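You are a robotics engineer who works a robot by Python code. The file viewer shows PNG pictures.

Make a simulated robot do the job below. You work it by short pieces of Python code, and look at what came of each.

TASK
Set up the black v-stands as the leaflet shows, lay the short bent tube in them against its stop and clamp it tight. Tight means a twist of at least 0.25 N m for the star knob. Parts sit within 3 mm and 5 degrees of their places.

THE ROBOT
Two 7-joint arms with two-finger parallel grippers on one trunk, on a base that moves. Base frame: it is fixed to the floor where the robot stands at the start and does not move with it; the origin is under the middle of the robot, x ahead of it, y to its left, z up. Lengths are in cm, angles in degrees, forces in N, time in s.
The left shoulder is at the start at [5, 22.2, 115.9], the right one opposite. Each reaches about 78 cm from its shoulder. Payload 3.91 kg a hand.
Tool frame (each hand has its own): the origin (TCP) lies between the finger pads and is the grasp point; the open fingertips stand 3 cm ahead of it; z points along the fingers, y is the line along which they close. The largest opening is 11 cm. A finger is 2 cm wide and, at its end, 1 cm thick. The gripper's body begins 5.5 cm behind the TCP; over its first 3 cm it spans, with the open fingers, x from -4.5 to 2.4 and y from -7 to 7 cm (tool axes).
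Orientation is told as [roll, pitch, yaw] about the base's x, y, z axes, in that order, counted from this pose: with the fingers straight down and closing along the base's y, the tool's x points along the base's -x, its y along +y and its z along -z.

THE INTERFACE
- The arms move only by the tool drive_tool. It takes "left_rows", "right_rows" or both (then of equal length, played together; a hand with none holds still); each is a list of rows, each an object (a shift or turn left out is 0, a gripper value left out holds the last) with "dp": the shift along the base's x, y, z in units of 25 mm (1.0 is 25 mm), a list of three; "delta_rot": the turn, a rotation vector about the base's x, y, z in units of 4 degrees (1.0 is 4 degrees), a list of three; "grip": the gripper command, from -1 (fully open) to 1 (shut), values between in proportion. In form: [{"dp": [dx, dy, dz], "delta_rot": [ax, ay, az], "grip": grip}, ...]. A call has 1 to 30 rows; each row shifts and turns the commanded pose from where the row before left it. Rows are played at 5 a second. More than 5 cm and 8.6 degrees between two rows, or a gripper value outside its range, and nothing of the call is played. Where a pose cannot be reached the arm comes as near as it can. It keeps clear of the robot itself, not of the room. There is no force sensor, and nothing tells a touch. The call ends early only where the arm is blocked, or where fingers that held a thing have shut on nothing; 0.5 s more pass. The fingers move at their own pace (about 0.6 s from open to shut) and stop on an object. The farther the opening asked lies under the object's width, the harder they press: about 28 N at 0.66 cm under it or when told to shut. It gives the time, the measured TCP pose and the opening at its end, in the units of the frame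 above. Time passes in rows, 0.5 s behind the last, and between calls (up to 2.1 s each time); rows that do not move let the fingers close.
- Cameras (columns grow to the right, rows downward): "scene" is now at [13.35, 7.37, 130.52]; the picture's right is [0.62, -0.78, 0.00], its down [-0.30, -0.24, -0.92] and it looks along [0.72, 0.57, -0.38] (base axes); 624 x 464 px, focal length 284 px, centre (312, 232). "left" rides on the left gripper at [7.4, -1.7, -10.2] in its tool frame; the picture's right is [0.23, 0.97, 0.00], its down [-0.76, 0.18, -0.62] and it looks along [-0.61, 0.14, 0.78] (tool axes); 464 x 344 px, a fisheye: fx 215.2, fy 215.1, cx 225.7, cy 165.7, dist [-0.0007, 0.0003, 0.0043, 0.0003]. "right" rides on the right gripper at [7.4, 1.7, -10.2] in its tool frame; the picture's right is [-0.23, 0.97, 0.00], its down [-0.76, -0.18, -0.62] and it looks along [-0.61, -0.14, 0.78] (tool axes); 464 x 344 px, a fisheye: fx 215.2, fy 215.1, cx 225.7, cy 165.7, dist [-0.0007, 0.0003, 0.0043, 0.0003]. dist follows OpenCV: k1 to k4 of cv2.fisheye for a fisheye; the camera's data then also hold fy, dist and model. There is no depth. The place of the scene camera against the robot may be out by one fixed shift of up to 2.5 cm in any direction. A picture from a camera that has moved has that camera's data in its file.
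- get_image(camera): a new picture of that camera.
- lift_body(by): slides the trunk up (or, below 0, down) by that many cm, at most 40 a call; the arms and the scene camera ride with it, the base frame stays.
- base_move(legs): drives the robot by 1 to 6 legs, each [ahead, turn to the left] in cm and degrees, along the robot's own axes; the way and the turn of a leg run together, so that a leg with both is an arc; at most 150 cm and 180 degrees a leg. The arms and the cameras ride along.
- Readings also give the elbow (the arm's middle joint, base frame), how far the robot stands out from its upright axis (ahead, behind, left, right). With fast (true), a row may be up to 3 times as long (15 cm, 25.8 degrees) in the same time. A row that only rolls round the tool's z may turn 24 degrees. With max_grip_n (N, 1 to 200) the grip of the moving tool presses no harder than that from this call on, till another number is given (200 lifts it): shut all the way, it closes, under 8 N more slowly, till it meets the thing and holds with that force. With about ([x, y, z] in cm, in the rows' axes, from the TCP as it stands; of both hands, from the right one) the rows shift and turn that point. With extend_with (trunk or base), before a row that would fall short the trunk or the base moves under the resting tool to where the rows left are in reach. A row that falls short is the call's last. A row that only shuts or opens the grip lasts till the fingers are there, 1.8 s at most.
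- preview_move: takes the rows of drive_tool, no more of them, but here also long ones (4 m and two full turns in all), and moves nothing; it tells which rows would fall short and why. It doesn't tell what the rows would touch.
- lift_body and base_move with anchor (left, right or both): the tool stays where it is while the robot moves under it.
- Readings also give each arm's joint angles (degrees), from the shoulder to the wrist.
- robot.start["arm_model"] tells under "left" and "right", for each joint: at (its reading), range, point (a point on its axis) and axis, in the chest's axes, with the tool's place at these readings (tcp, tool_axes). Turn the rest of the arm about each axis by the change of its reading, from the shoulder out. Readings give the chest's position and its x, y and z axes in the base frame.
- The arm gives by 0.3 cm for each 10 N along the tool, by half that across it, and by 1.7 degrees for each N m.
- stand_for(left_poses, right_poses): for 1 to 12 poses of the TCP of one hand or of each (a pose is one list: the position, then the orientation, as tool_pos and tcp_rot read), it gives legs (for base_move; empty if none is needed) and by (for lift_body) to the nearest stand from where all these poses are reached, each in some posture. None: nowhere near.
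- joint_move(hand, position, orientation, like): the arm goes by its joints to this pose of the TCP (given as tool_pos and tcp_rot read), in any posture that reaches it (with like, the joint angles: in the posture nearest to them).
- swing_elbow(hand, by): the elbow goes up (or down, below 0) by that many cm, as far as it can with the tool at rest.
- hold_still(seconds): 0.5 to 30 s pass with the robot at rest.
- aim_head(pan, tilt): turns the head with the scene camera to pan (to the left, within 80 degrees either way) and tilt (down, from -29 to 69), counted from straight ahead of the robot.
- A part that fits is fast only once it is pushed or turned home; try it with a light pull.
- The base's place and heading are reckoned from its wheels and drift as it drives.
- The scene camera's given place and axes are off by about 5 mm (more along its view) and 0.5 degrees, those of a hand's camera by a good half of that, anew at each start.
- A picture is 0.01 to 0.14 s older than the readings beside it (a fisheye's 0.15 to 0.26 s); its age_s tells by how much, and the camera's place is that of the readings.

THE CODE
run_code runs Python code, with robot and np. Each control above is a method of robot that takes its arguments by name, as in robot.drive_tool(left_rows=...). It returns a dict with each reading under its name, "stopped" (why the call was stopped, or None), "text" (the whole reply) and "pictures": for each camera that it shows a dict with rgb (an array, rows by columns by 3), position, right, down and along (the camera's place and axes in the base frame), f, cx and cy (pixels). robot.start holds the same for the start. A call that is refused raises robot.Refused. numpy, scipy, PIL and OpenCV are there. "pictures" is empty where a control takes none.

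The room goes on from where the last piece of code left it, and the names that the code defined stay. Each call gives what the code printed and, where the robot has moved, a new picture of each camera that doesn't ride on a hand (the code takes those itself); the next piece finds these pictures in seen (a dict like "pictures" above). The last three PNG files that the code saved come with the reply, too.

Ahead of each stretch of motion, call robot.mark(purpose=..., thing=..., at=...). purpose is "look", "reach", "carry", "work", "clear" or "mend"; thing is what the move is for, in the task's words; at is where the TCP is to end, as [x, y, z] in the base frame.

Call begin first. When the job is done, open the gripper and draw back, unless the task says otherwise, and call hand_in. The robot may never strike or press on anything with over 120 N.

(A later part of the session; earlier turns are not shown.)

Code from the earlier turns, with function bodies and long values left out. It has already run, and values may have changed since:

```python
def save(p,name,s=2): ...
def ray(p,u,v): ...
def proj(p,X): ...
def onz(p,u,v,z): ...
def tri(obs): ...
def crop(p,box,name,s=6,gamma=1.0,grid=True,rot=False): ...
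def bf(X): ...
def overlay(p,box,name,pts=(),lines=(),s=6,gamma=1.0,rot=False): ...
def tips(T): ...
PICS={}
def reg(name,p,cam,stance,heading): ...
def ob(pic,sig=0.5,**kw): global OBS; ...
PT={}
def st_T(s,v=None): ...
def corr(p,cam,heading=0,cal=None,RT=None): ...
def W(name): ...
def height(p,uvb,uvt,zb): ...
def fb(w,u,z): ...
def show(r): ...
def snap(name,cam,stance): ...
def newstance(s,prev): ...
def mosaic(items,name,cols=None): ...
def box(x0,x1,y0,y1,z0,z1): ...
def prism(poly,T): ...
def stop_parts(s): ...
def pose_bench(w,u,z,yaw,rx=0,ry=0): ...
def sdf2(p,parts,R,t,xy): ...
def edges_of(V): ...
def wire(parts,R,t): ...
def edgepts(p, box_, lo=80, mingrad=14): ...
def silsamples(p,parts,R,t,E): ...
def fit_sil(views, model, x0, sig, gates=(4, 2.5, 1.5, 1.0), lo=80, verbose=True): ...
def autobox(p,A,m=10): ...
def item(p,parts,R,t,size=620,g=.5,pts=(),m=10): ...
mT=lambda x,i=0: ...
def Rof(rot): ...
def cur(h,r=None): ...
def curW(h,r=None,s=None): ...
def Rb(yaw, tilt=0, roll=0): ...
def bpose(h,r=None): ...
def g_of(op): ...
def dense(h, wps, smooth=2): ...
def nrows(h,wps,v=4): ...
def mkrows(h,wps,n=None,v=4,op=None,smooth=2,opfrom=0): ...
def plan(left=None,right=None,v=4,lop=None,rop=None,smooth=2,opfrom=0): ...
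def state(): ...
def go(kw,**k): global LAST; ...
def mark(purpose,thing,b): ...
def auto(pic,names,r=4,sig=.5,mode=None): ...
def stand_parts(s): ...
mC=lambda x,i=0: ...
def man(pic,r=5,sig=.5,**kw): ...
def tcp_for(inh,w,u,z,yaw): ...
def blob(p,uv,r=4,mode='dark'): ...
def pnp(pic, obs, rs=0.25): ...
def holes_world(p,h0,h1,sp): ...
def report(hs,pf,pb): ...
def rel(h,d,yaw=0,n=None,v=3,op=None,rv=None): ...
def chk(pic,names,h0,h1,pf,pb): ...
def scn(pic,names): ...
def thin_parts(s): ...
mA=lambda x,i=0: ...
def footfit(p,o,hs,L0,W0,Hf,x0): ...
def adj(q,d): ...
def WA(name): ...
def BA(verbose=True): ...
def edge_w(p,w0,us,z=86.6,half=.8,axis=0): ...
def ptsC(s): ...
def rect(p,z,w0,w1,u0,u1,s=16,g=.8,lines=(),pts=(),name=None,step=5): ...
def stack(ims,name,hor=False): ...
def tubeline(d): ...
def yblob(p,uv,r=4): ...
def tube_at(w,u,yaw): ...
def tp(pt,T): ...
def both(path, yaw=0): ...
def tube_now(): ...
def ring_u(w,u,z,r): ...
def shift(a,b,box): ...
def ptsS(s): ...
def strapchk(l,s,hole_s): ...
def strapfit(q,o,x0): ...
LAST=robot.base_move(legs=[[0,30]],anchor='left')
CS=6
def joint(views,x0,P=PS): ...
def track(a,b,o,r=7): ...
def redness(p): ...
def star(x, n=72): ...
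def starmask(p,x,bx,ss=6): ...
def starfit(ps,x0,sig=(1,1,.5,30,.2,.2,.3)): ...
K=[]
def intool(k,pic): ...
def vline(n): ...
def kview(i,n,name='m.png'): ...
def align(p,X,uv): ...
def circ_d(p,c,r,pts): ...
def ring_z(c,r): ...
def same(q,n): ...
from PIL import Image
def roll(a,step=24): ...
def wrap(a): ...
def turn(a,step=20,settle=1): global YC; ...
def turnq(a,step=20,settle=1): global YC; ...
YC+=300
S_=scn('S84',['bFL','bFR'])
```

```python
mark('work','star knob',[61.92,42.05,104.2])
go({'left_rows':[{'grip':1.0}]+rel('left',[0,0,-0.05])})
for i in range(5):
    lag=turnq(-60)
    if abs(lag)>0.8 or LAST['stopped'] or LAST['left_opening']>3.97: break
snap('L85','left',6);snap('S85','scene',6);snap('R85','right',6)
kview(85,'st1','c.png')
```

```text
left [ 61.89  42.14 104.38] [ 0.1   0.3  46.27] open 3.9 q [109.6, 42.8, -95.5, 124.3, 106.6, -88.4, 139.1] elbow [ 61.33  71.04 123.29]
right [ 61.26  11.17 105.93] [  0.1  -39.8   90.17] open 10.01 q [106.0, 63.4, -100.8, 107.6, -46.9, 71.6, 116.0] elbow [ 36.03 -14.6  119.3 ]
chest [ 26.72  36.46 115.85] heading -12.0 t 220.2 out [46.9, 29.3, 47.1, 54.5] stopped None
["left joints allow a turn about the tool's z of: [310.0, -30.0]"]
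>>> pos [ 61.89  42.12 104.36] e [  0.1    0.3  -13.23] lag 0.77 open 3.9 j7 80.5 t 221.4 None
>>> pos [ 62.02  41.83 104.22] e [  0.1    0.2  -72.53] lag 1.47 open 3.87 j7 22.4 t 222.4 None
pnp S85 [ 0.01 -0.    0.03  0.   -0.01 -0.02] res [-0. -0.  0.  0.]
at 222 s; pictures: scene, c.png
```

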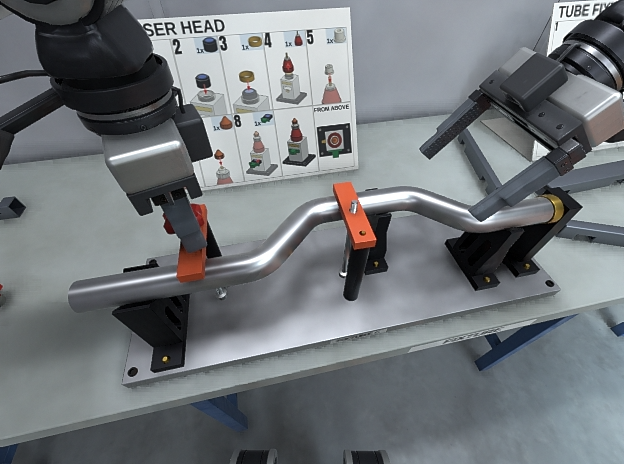

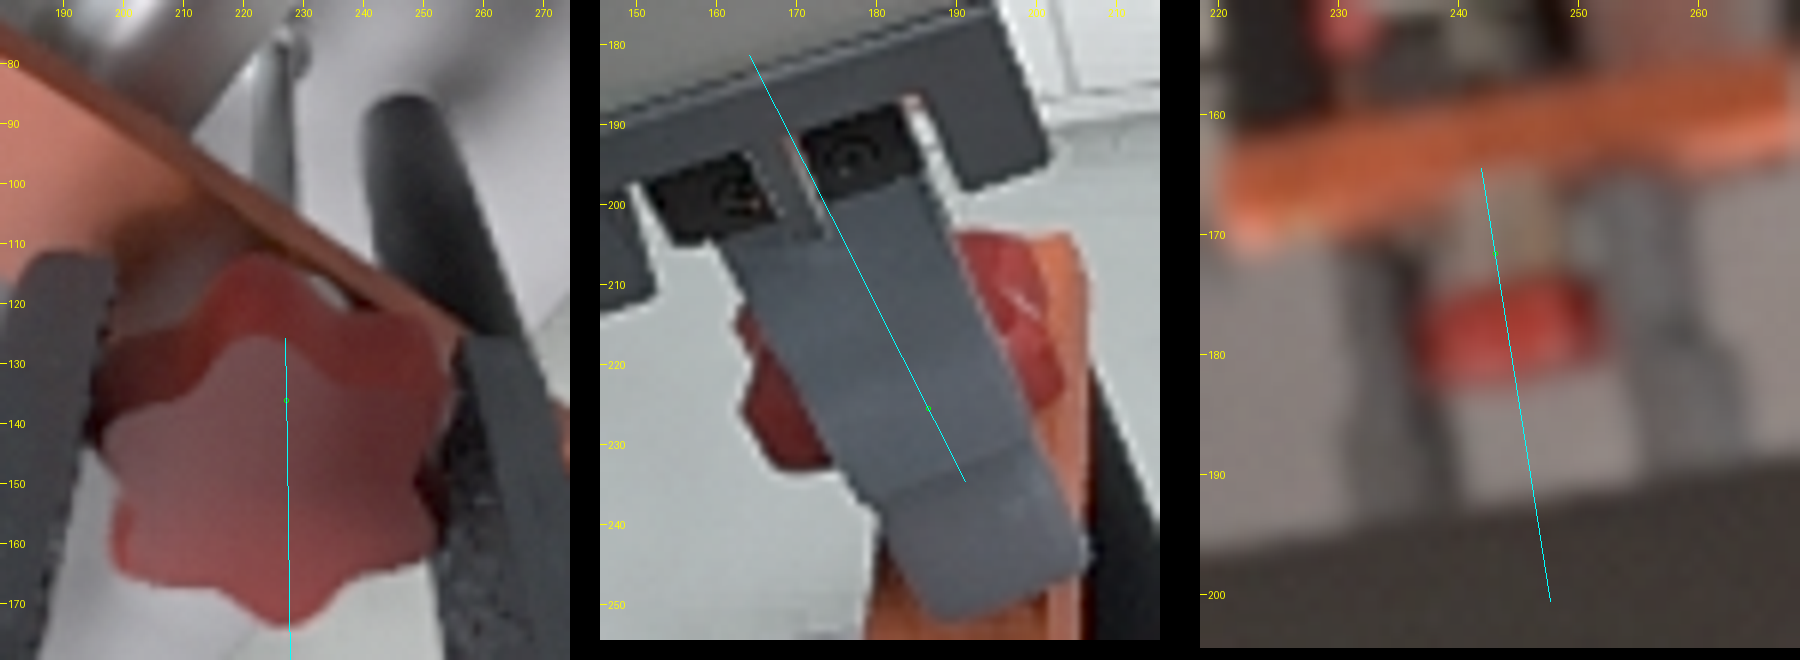

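```python
lag=turnq(-14,step=7,settle=2)
snap('L86','left',6);snap('S86','scene',6);snap('R86','right',6)
mosaic([(W('L85'),(180,70,275,180),5,.7),(W('S85'),(150,185,215,255),8,.7),(W('L86'),(180,70,275,180),5,.7),(W('S86'),(150,185,215,255),8,.7)],'c.png',cols=2)
```

```text
>>> pos [ 61.96  42.1  104.13] e [  0.1    0.4  -87.23] lag 0.77 open 3.87 j7 7.9 t 223.3 None
at 223 s; pictures: scene, c.png
```

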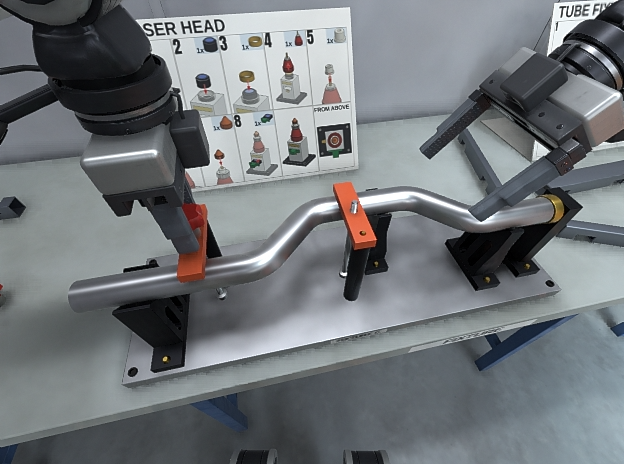

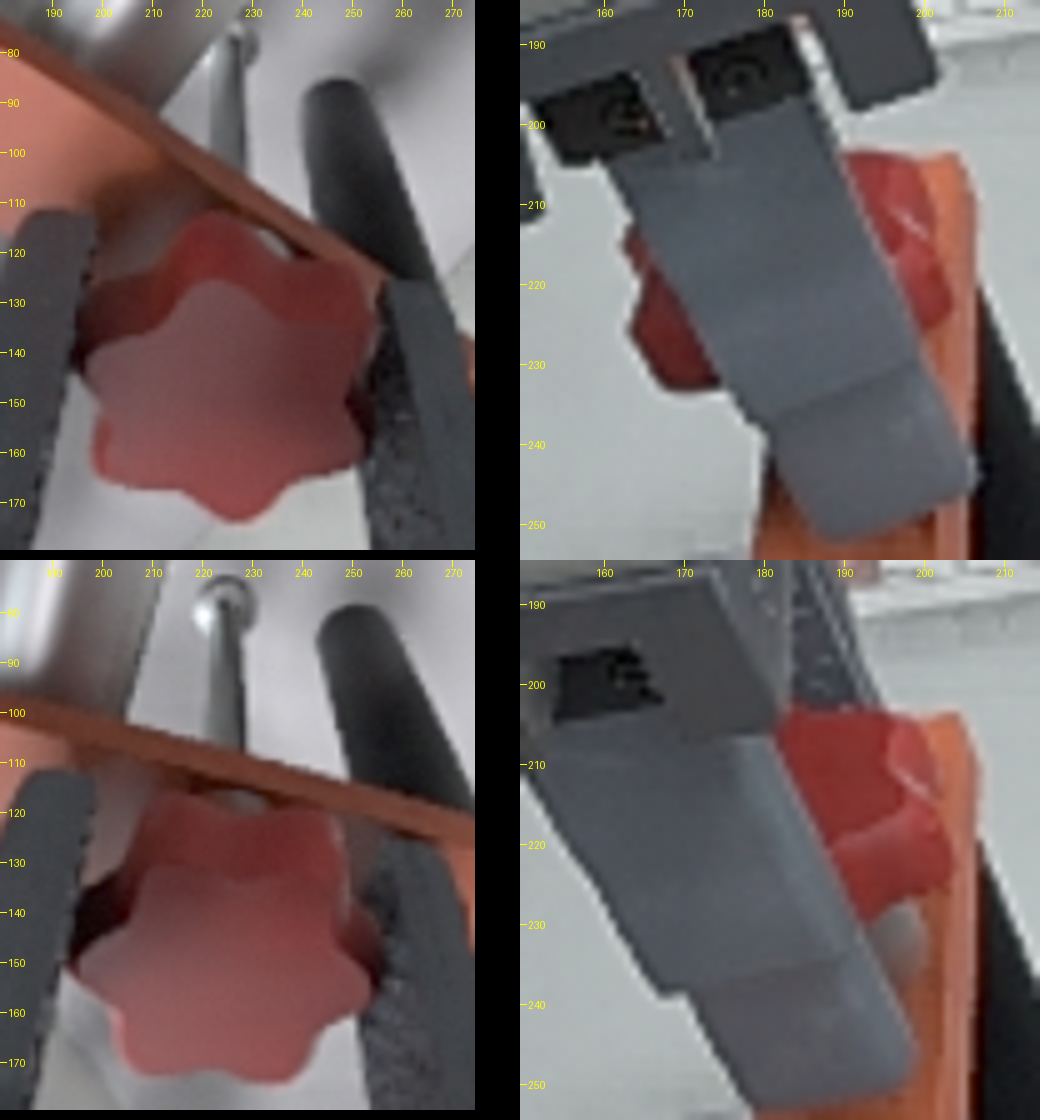

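```python
for k in PICS:
    if k[0]=='L' and k[1:].isdigit() and 62<=int(k[1:])<=70:
        r=PICS[k]['r']; print(k,bpose('left',r),r['left_opening'],r['left_joint angles'],r['robot x, y, heading'],r['head pan, tilt'])
print(K)
ims=[Image.fromarray(PICS[k]['p']['rgb']) for k in ('L65','L66','L67','L68') if k in PICS]
M=Image.new('RGB',(928,688))
for i,im in enumerate(ims): M.paste(im,(i%2*464,i//2*344))
M.resize((1392,1032)).save('c.png')
```

```text
L62 (array([ 61.41,  23.4 , 104.64]), array([  0.2 , -29.8 ,  -0.83])) 2.35 [107.4, 0.8, -93.1, 108.3, 79.4, -96.1, 117.5] [18.72, 40.86, -1.7] [-0.1, 50.1]
L63 (array([ 61.29,  23.58, 102.65]), array([  0.  , -30.5 ,  -0.83])) 2.35 [105.3, 0.5, -95.5, 109.4, 76.3, -94.9, 119.5] [18.72, 40.86, -1.7] [-0.1, 50.1]
L64 (array([ 61.54,  23.58, 107.73]), array([  0.  , -29.9 ,  -0.83])) 4.36 [110.2, 1.6, -90.1, 107.3, 82.6, -97.7, 115.3] [18.72, 40.86, -1.7] [-0.1, 50.1]
L65 (array([60.92, 78.79, 92.07]), array([-0.2 , -0.1 , 32.97])) 5.96 [97.6, 111.7, -105.4, 119.2, 83.4, -83.9, 53.2] [18.72, 40.86, -1.7] [-0.1, 50.1]
L66 (array([60.93, 78.91, 88.99]), array([-0.1 , -0.2 , 33.87])) 5.96 [95.1, 110.2, -110.1, 117.4, 81.1, -77.1, 54.4] [18.72, 40.86, -1.7] [-0.1, 50.1]
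L67 (array([60.57, 78.73, 88.9 ]), array([-0.1 , -0.3 , 33.77])) 3.87 [94.8, 110.6, -110.2, 118.0, 80.9, -76.8, 54.5] [18.72, 40.86, -1.7] [-0.1, 50.1]
L68 (array([ 62.07,  41.65, 107.68]), array([-0.  ,  0.3 , 66.27])) 3.87 [106.4, 41.7, -85.2, 121.6, 108.9, -96.5, 159.8] [18.72, 40.86, -1.7] [-0.1, 50.1]
L69 (array([ 61.87,  42.11, 106.32]), array([ 0.1 ,  0.2 , 66.17])) 3.87 [105.0, 42.8, -86.0, 123.5, 107.3, -95.4, 160.2] [18.72, 40.86, -1.7] [-0.1, 50.1]
L70 (array([ 61.92,  42.17, 105.65]), array([ 0.  ,  0.4 , 66.07])) 3.87 [104.0, 43.2, -86.5, 123.9, 106.0, -94.6, 159.9] [18.72, 40.86, -1.7] [-0.1, 50.1]
[array([61.08, 78.87, 87.4 , 33.09,  2.07,  0.39,  1.16]), array([69.19, 75.82, 87.5 , 13.98,  2.06,  0.43,  1.3 ])]
at 223 s; pictures: c.png
```

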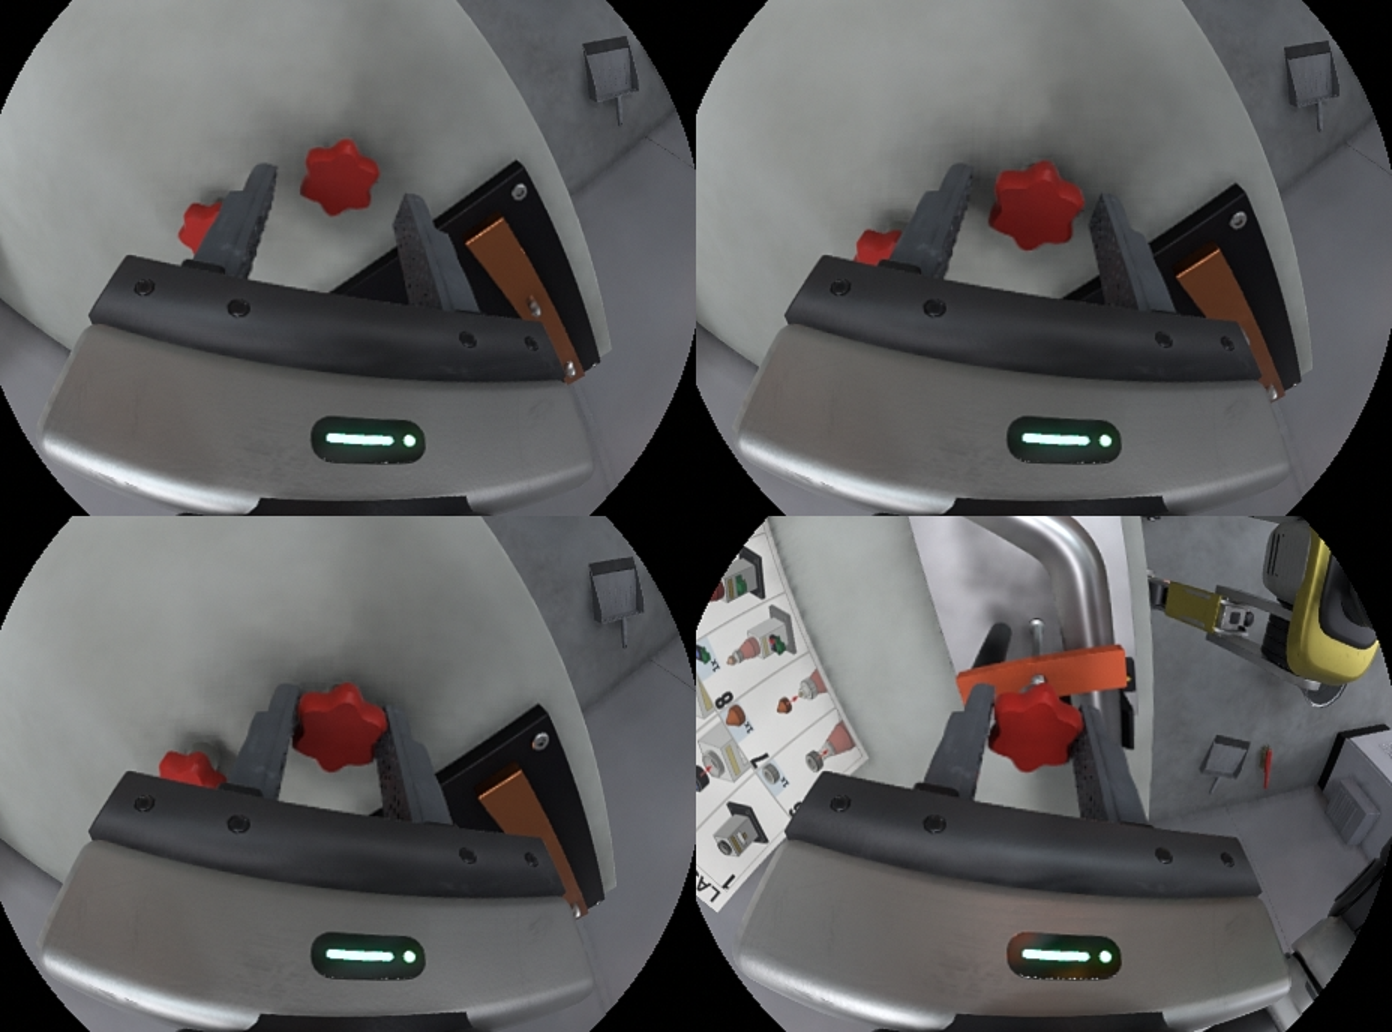

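```python
mark('clear','star knob',[61.95,42.1,108.5])
go({'left_rows':[{'grip':g_of(6)}]})
kw=plan(left=[([61.95,42.1,108.8],None),([65.5,62,109],Rb(-20)),([68.75,75.75,100],Rb(14)),([68.75,75.75,92],Rb(14))])
print(len(kw['left_rows'])); 
pp=bpose('left')[0]+np.cumsum([bf(st_T(CS)[0]@np.array(r['dp'])*2.5) for r in kw['left_rows']],0); print(pp)
print(robot.preview_move(**kw)['text'])
```

```text
left [ 61.96  42.09 104.14] [  0.1    0.4  -87.73] open 5.95 q [100.0, 42.5, -85.1, 124.7, 102.7, -95.7, 7.4] elbow [ 62.41  70.78 119.9 ]
right [ 61.3   11.16 105.92] [  0.   -39.9   90.17] open 10.01 q [106.0, 63.4, -100.8, 107.6, -46.9, 71.5, 116.0] elbow [ 35.91 -14.6  119.59]
chest [ 26.66  36.53 115.84] heading -12.0 t 223.9 out [47.0, 29.3, 46.9, 54.5] stopped None
["left joints allow a turn about the tool's z of: [180.0, -170.0]"]
17
[[ 61.95  42.09 106.17]
 [ 62.09  42.91 108.74]
 [ 62.51  45.22 108.83]
 [ 62.93  47.58 108.86]
 [ 63.34  49.87 108.88]
 [ 63.76  52.23 108.9 ]
 [ 64.18  54.58 108.93]
 [ 64.59  56.88 108.95]
 [ 65.01  59.23 108.97]
 [ 65.43  61.57 108.89]
 [ 66.11  64.59 107.31]
 [ 66.88  67.82 105.19]
 [ 67.62  70.98 103.12]
 [ 68.39  74.21 101.  ]
 [ 68.75  75.75  97.9 ]
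 [ 68.75  75.75  94.  ]
 [ 68.75  75.75  92.  ]]
every row is in reach
at 224 s; pictures: scene
```

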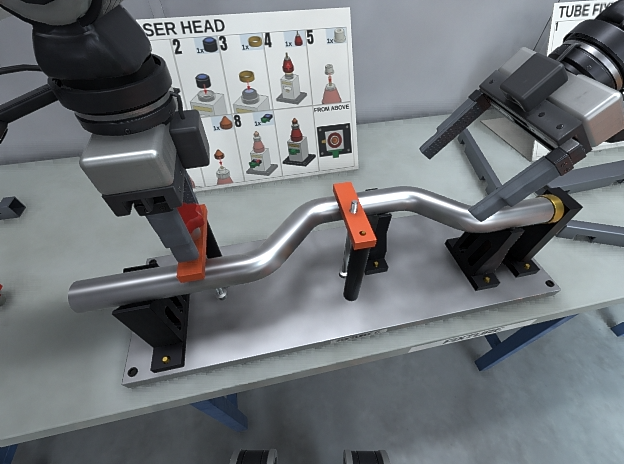

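```python
mark('reach','star knob',[68.75,75.75,92])
kw['left_rows']+=[{},{}]
go(kw)
snap('L87','left',6);snap('S87','scene',6);snap('R87','right',6)
k,_=starfit([W('L87')],[68.8,75.75,87.95,14,2.07,.44,1.3],sig=(1,1,.02,30,.2,.2,.3))
print(intool(k,'L87'))
k0,_=starfit([W('L65')],[60.7,78.8,87.95,33,2.07,.44,1.3],sig=(1,1,.02,30,.2,.2,.3))
print(intool(k0,'L65'))
Image.fromarray(PICS['L87']['p']['rgb']).resize((928,688)).save('c.png')
mosaic([(W('R87'),(215,135,280,195),12,.8),(W('S87'),(150,190,230,290),7,.8)],'b.png')
```

```text
left [68.7  75.78 91.94] [-0.1  -0.2  13.97] open 5.95 q [85.8, 94.4, -95.3, 108.2, 87.3, -80.7, 40.0] elbow [ 42.14  86.41 115.56]
right [ 61.3   11.15 105.92] [  0.   -39.9   90.17] open 10.01 q [106.1, 63.3, -100.7, 107.6, -46.9, 71.6, 116.0] elbow [ 35.66 -14.7  119.7 ]
chest [ 26.6   36.49 115.82] heading -12.0 t 227.8 out [47.0, 29.3, 57.4, 54.5] stopped None
["left joints allow a turn about the tool's z of: [210.0, -130.0]"]
star [68.64 75.75 87.95 14.47  2.01  0.45  1.33] 20.6
[-0.03  0.08  3.88]
star [60.64 78.8  87.95 33.66  2.05  0.46  1.31] 11.1
[0.11 0.06 4.16]
at 228 s; pictures: scene, c.png, b.png
```

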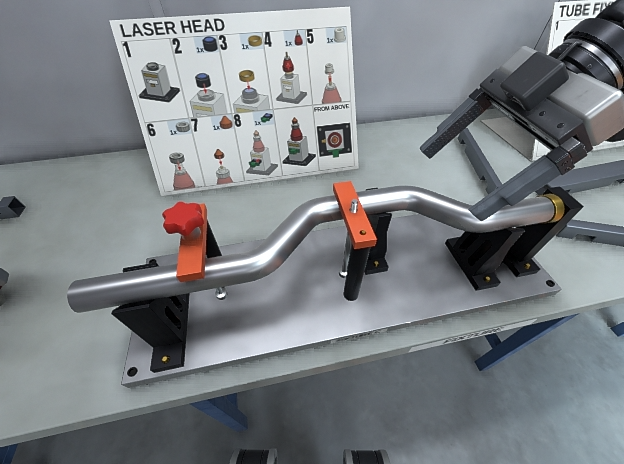

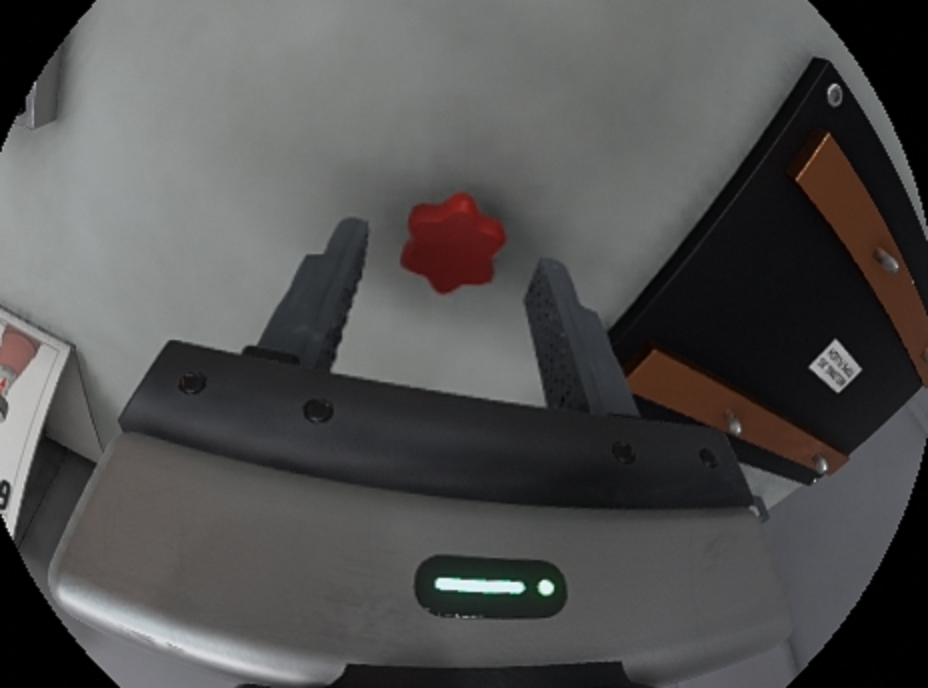

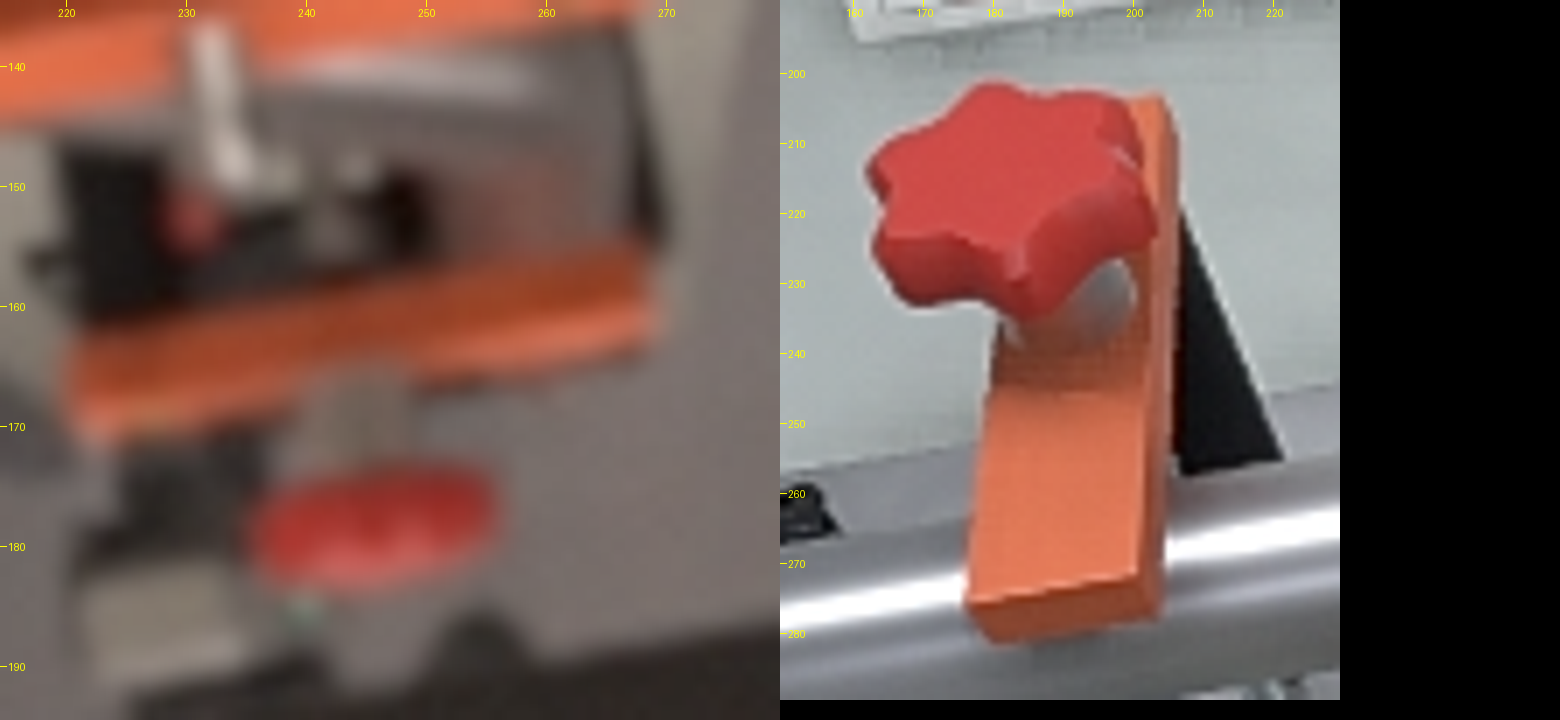

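```python
mark('reach','star knob',[68.66,75.77,88.9])
go({'left_rows':rel('left',[-0.04,0,-3.05],yaw=0.5)+[{},{}]})
snap('L88','left',6)
k,_=starfit([W('L88')],[68.64,75.75,87.95,14,2.07,.44,1.3],sig=(1,1,.02,30,.2,.2,.3)); kt=intool(k,'L88'); print(kt)
if np.hypot(*kt[:2])<0.3:
    go({'left_rows':[{'grip':1.0},{}]})
    snap('L89','left',6)
    k,_=starfit([W('L89')],[68.64,75.75,87.95,14,2.07,.44,1.3],sig=(1,1,.02,30,.2,.2,.3)); print(intool(k,'L89'))
    mosaic([(W('L88'),(170,90,285,190),5,.7),(W('L89'),(170,90,285,190),5,.7),(W('L67'),(170,90,285,190),5,.7)],'c.png')
```

```text
left [68.74 75.57 89.03] [ 0.   -0.2  14.47] open 5.95 q [82.5, 92.9, -97.8, 106.9, 85.8, -75.0, 41.0] elbow [ 42.87  86.42 115.38]
right [ 61.29  11.16 105.92] [  0.   -39.9   90.17] open 10.01 q [106.1, 63.3, -100.7, 107.6, -46.9, 71.7, 116.0] elbow [ 35.66 -14.7  119.7 ]
chest [ 26.6   36.49 115.82] heading -12.0 t 228.7 out [47.0, 29.3, 57.4, 54.5] stopped None
["left joints allow a turn about the tool's z of: [210.0, -130.0]"]
star [68.63 75.79 87.95 15.01  2.05  0.45  1.34] 89.1
[-0.08  0.26  1.07]
left [68.74 75.56 89.06] [ 0.   -0.3  14.47] open 3.86 q [82.6, 93.0, -97.8, 107.0, 85.8, -75.1, 41.0] elbow [ 42.87  86.42 115.38]
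right [ 61.3   11.16 105.91] [  0.   -39.9   90.17] open 10.01 q [106.1, 63.3, -100.7, 107.6, -46.9, 71.7, 116.0] elbow [ 35.66 -14.7  119.7 ]
chest [ 26.6   36.49 115.82] heading -12.0 t 229.7 out [47.0, 29.3, 57.4, 54.5] stopped None
["left joints allow a turn about the tool's z of: [210.0, -130.0]"]
star [68.69 75.59 87.95 14.83  2.08  0.43  1.22] 59.1
[-0.09  0.06  1.1 ]
at 230 s; pictures: scene, c.png
```

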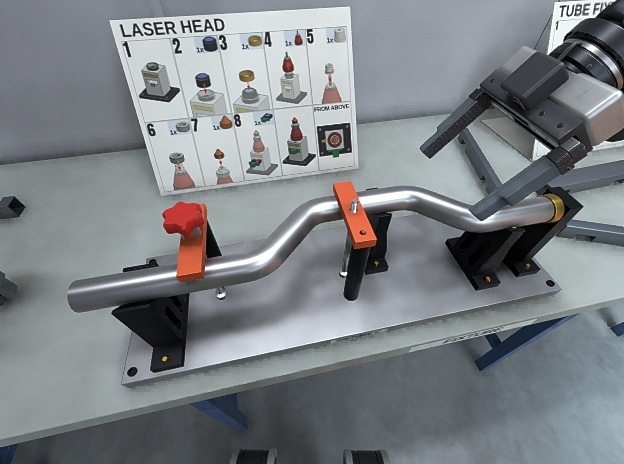

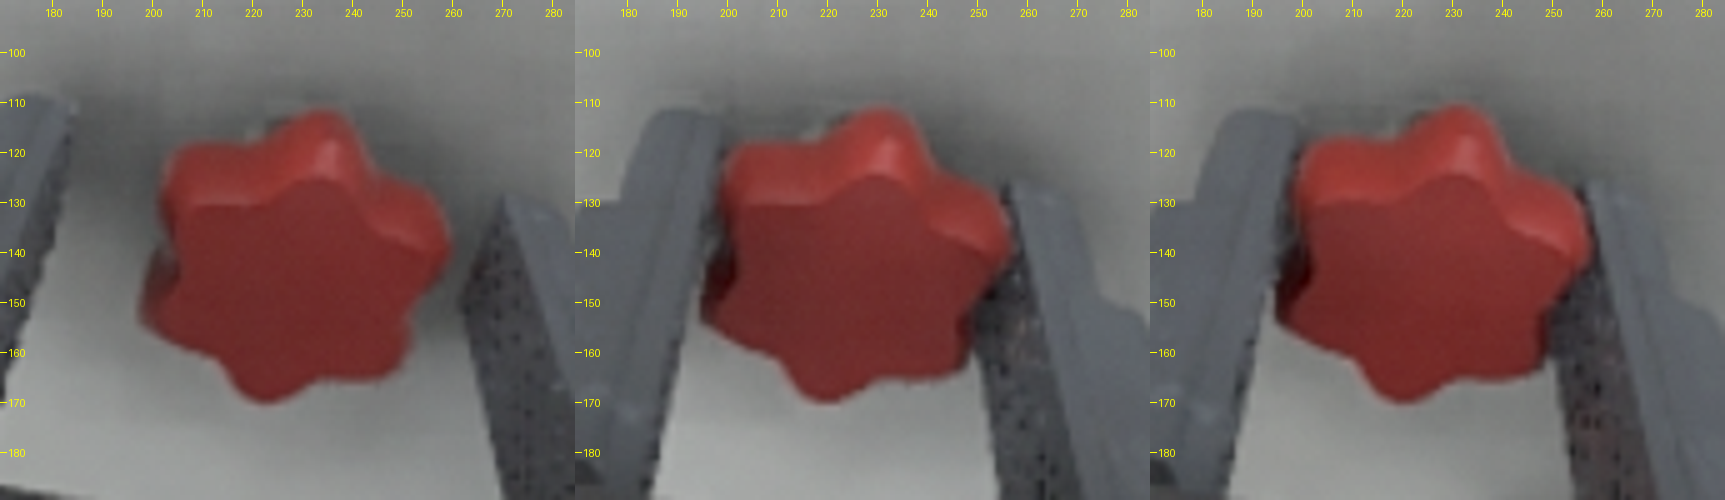

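```python
pr=bpose('right')[0]
kw=plan(left=[([68.74,75.56,98],None),([66.5,63,110],Rb(16)),([61.9,27,110],Rb(26)),([61.72,23.5,109],Rb(26)),([61.72,23.5,106.9],Rb(26))],right=[(pr+[0,-11,0.5],None)])
print(len(kw['left_rows'])); 
pp=bpose('left')[0]+np.cumsum([bf(st_T(CS)[0]@np.array(r['dp'])*2.5) for r in kw['left_rows']],0); print(pp)
print(robot.preview_move(**kw)['text'])
```

```text
19
[[ 68.74  75.56  90.97]
 [ 68.74  75.56  94.79]
 [ 68.63  74.95  98.33]
 [ 68.18  72.4  101.02]
 [ 67.7   69.75 103.55]
 [ 67.22  67.02 106.16]
 [ 66.73  64.29 108.76]
 [ 66.25  61.01 110.  ]
 [ 65.76  57.23 110.  ]
 [ 65.28  53.45 110.  ]
 [ 64.8   49.67 110.  ]
 [ 64.31  45.9  110.  ]
 [ 63.83  42.12 110.  ]
 [ 63.35  38.34 110.  ]
 [ 62.88  34.66 110.  ]
 [ 62.4   30.88 110.  ]
 [ 61.95  27.11 109.87]
 [ 61.74  23.95 108.54]
 [ 61.72  23.5  106.9 ]]
every row is in reach
at 230 s; pictures: scene
```

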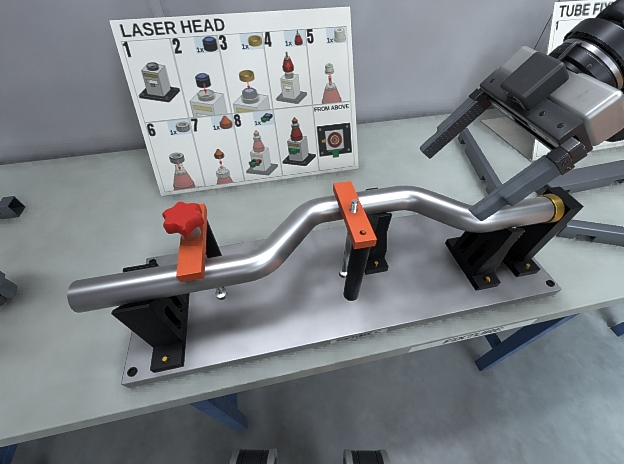

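```python
mark('carry','star knob',[61.72,23.5,106.9])
for a in kw: kw[a]+=[{},{}]
go(kw)
snap('L90','left',6);snap('S90','scene',6);snap('R90','right',6)
kview(90,'st2','c.png')
Image.fromarray(PICS['R90']['p']['rgb']).resize((928,688)).save('b.png')
```

```text
left [ 61.63  23.51 107.  ] [ 0.    0.3  26.37] open 3.86 q [103.8, 6.0, -85.7, 92.7, 104.2, -94.7, 126.2] elbow [ 64.77  52.44 122.73]
right [ 61.5   -0.07 106.45] [  0.   -39.9   90.07] open 10.01 q [104.7, 69.4, -99.0, 91.9, -45.5, 87.2, 100.8] elbow [ 32.68 -15.22 118.57]
chest [ 26.6   36.49 115.82] heading -12.0 t 234.0 out [49.1, 29.3, 29.3, 55.4] stopped None
["left joints allow a turn about the tool's z of: [300.0, -80.0]", "right joints allow a turn about the tool's z of: [70.0, -280.0]"]
pnp S90 [ 0.03 -0.    0.02  0.   -0.01 -0.01] res [-0. -0.  0.  0.]
at 234 s; pictures: scene, c.png, b.png
```

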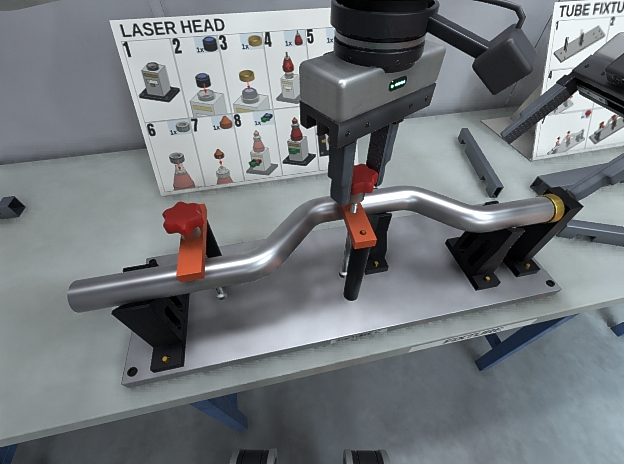

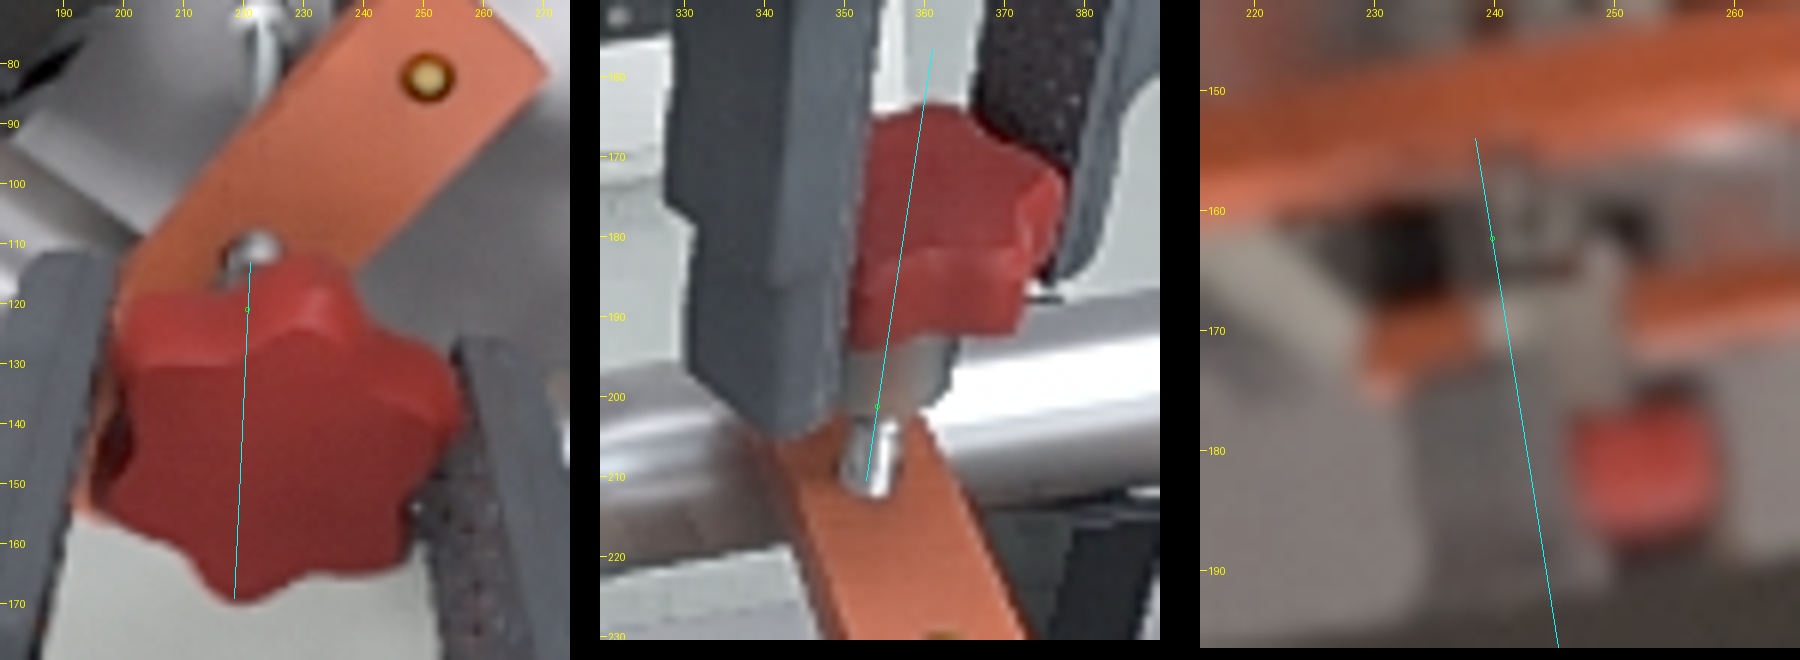

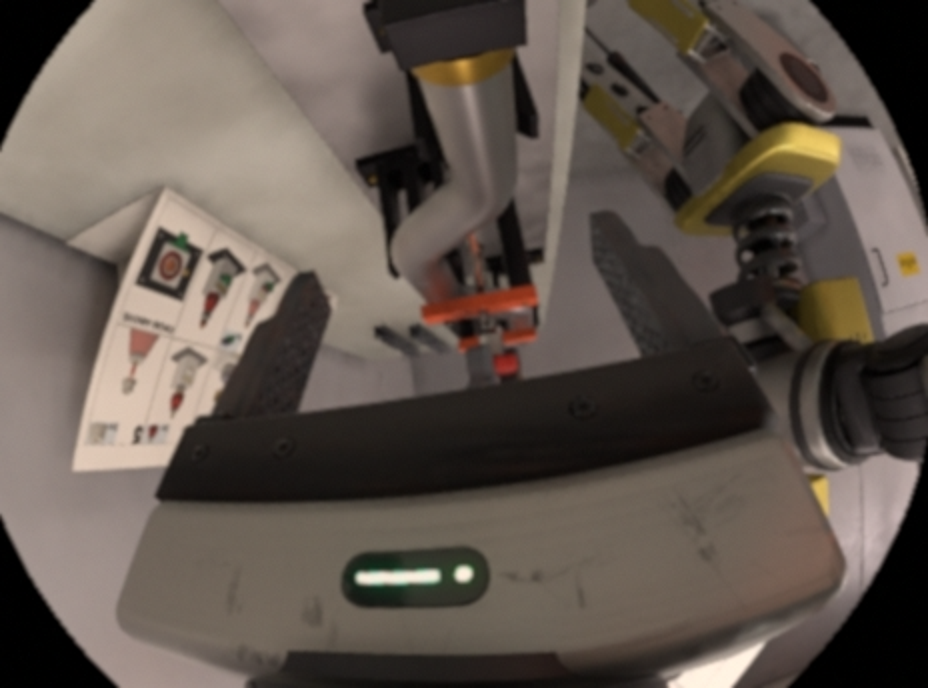

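```python
S_=align(scn('S90',['bFL','bFR']),PT['st2'],(354,201.3)); b=bf(PT['st2']); print(b)
R_=align(W('R90'),PT['st2'],(243,162.3))
def ov(c,zb): return dict(lines=[ring_z([c[0],c[1],zb],.98),ring_z([b[0],b[1],b[2]],.4),ring_z([b[0],b[1],b[2]-1.5],.4),ring_z([c[0],c[1],zb+3.2],2.07)])
k,_=starfit([S_],[b[0],b[1],105.9,26,2.07,.44,1.3],sig=(1,1,.02,3,.02,.05,.05))
mosaic([(S_,(338,160,382,218),14,.7),(R_,(230,148,265,192),18,.6),(W('L90'),(205,62,245,125),13,.7),(S_,(338,160,382,218),14,.7,ov(b,102.7)),(R_,(230,148,265,192),18,.6,ov(b,102.7)),(W('L69'),(205,62,245,125),13,.7)],'c.png',cols=3)
```

```text
pnp S90 [ 0.03 -0.    0.02  0.   -0.01 -0.01] res [-0. -0.  0.  0.]
[ 62.02  23.57 101.81]
star [ 61.97  22.91 105.86  28.99   1.57   0.28   1.7 ] 763.6
at 234 s; pictures: c.png
```

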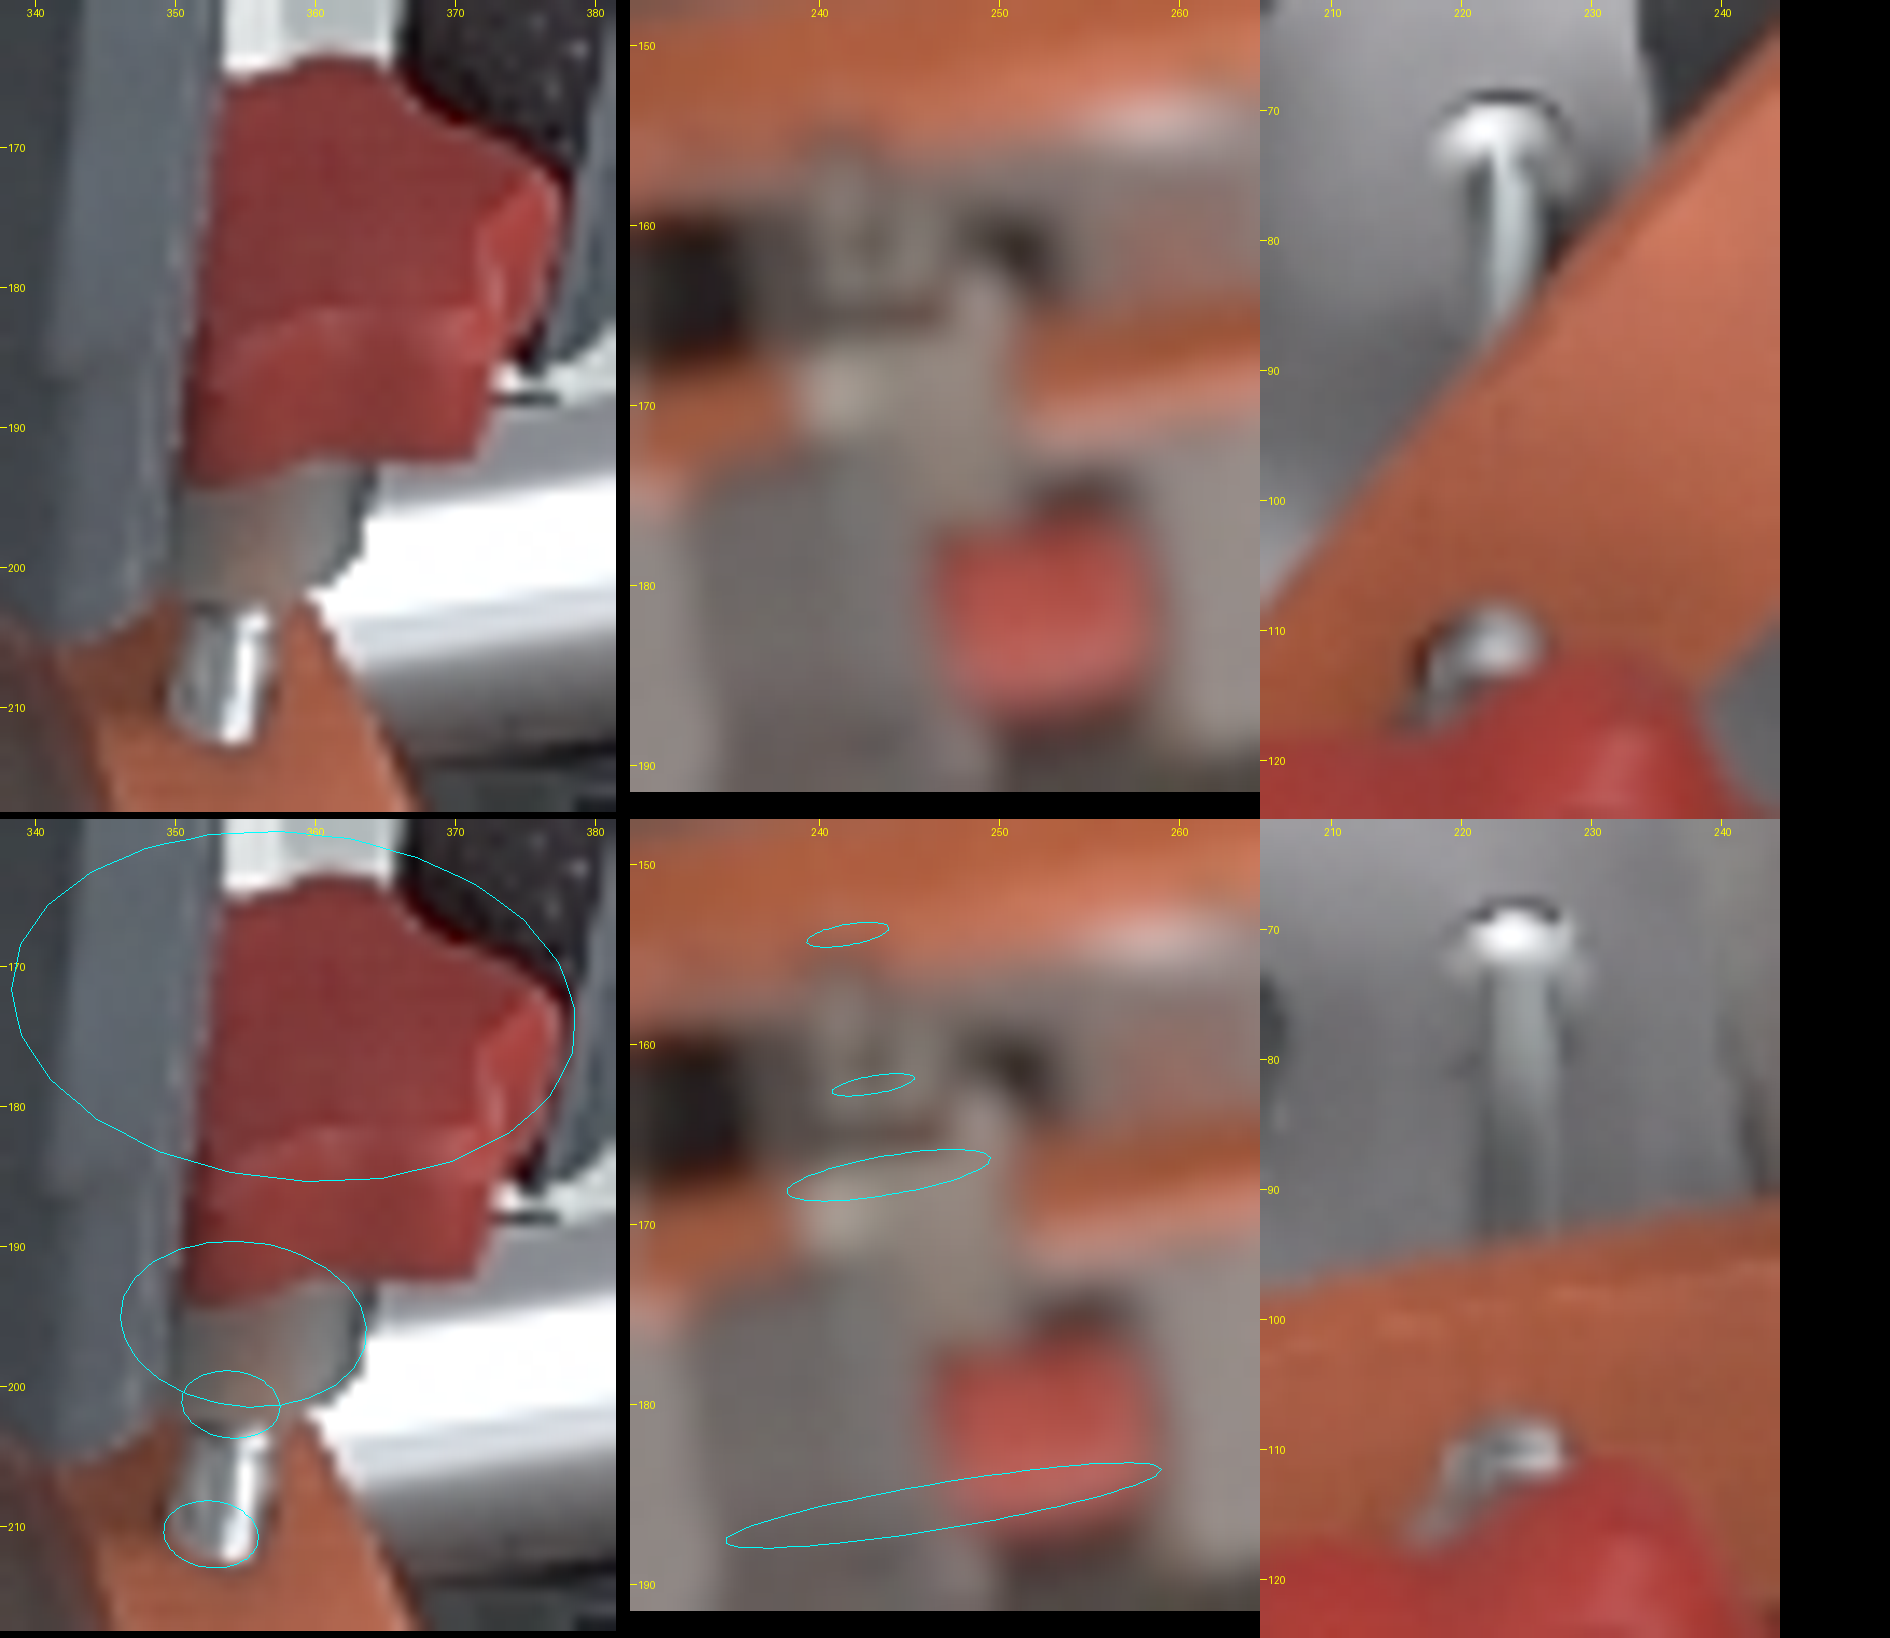

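```python
mark('carry','star knob',[61.88,23.48,105.1])
go({'left_rows':rel('left',[0.25,-0.03,-0.68])+[{},{},{}]})
snap('L91','left',6);snap('S91','scene',6);snap('R91','right',6)
print(shift('S90','S91',(350,215,380,255)),shift('R90','R91',(210,140,272,156)))
S1=same(S_,'S91');R1=same(R_,'R91')
mosaic([(S1,(338,160,382,218),14,.7),(R1,(230,148,265,192),18,.6),(W('L91'),(205,62,245,125),13,.7),(S1,(338,160,382,218),14,.7,ov(b,102.02)),(R1,(230,148,265,192),18,.6,ov(b,102.02)),(W('L69'),(205,62,245,125),13,.7)],'c.png',cols=3)
```

```text
left [ 61.77  23.69 106.19] [ 0.    0.3  26.37] open 3.86 q [103.0, 6.3, -86.3, 93.1, 103.5, -94.1, 126.0] elbow [ 64.89  52.28 122.54]
right [ 61.51  -0.04 106.44] [  0.1  -39.8   90.17] open 10.01 q [104.7, 69.4, -99.0, 92.0, -45.5, 87.2, 100.8] elbow [ 32.68 -15.22 118.57]
chest [ 26.61  36.48 115.82] heading -12.0 t 234.9 out [49.1, 29.3, 29.3, 55.4] stopped None
["left joints allow a turn about the tool's z of: [300.0, -80.0]"]
(array([-0.01,  0.05]), 0.998) (array([-0.09,  0.  ]), 0.995)
at 235 s; pictures: scene, c.png
```

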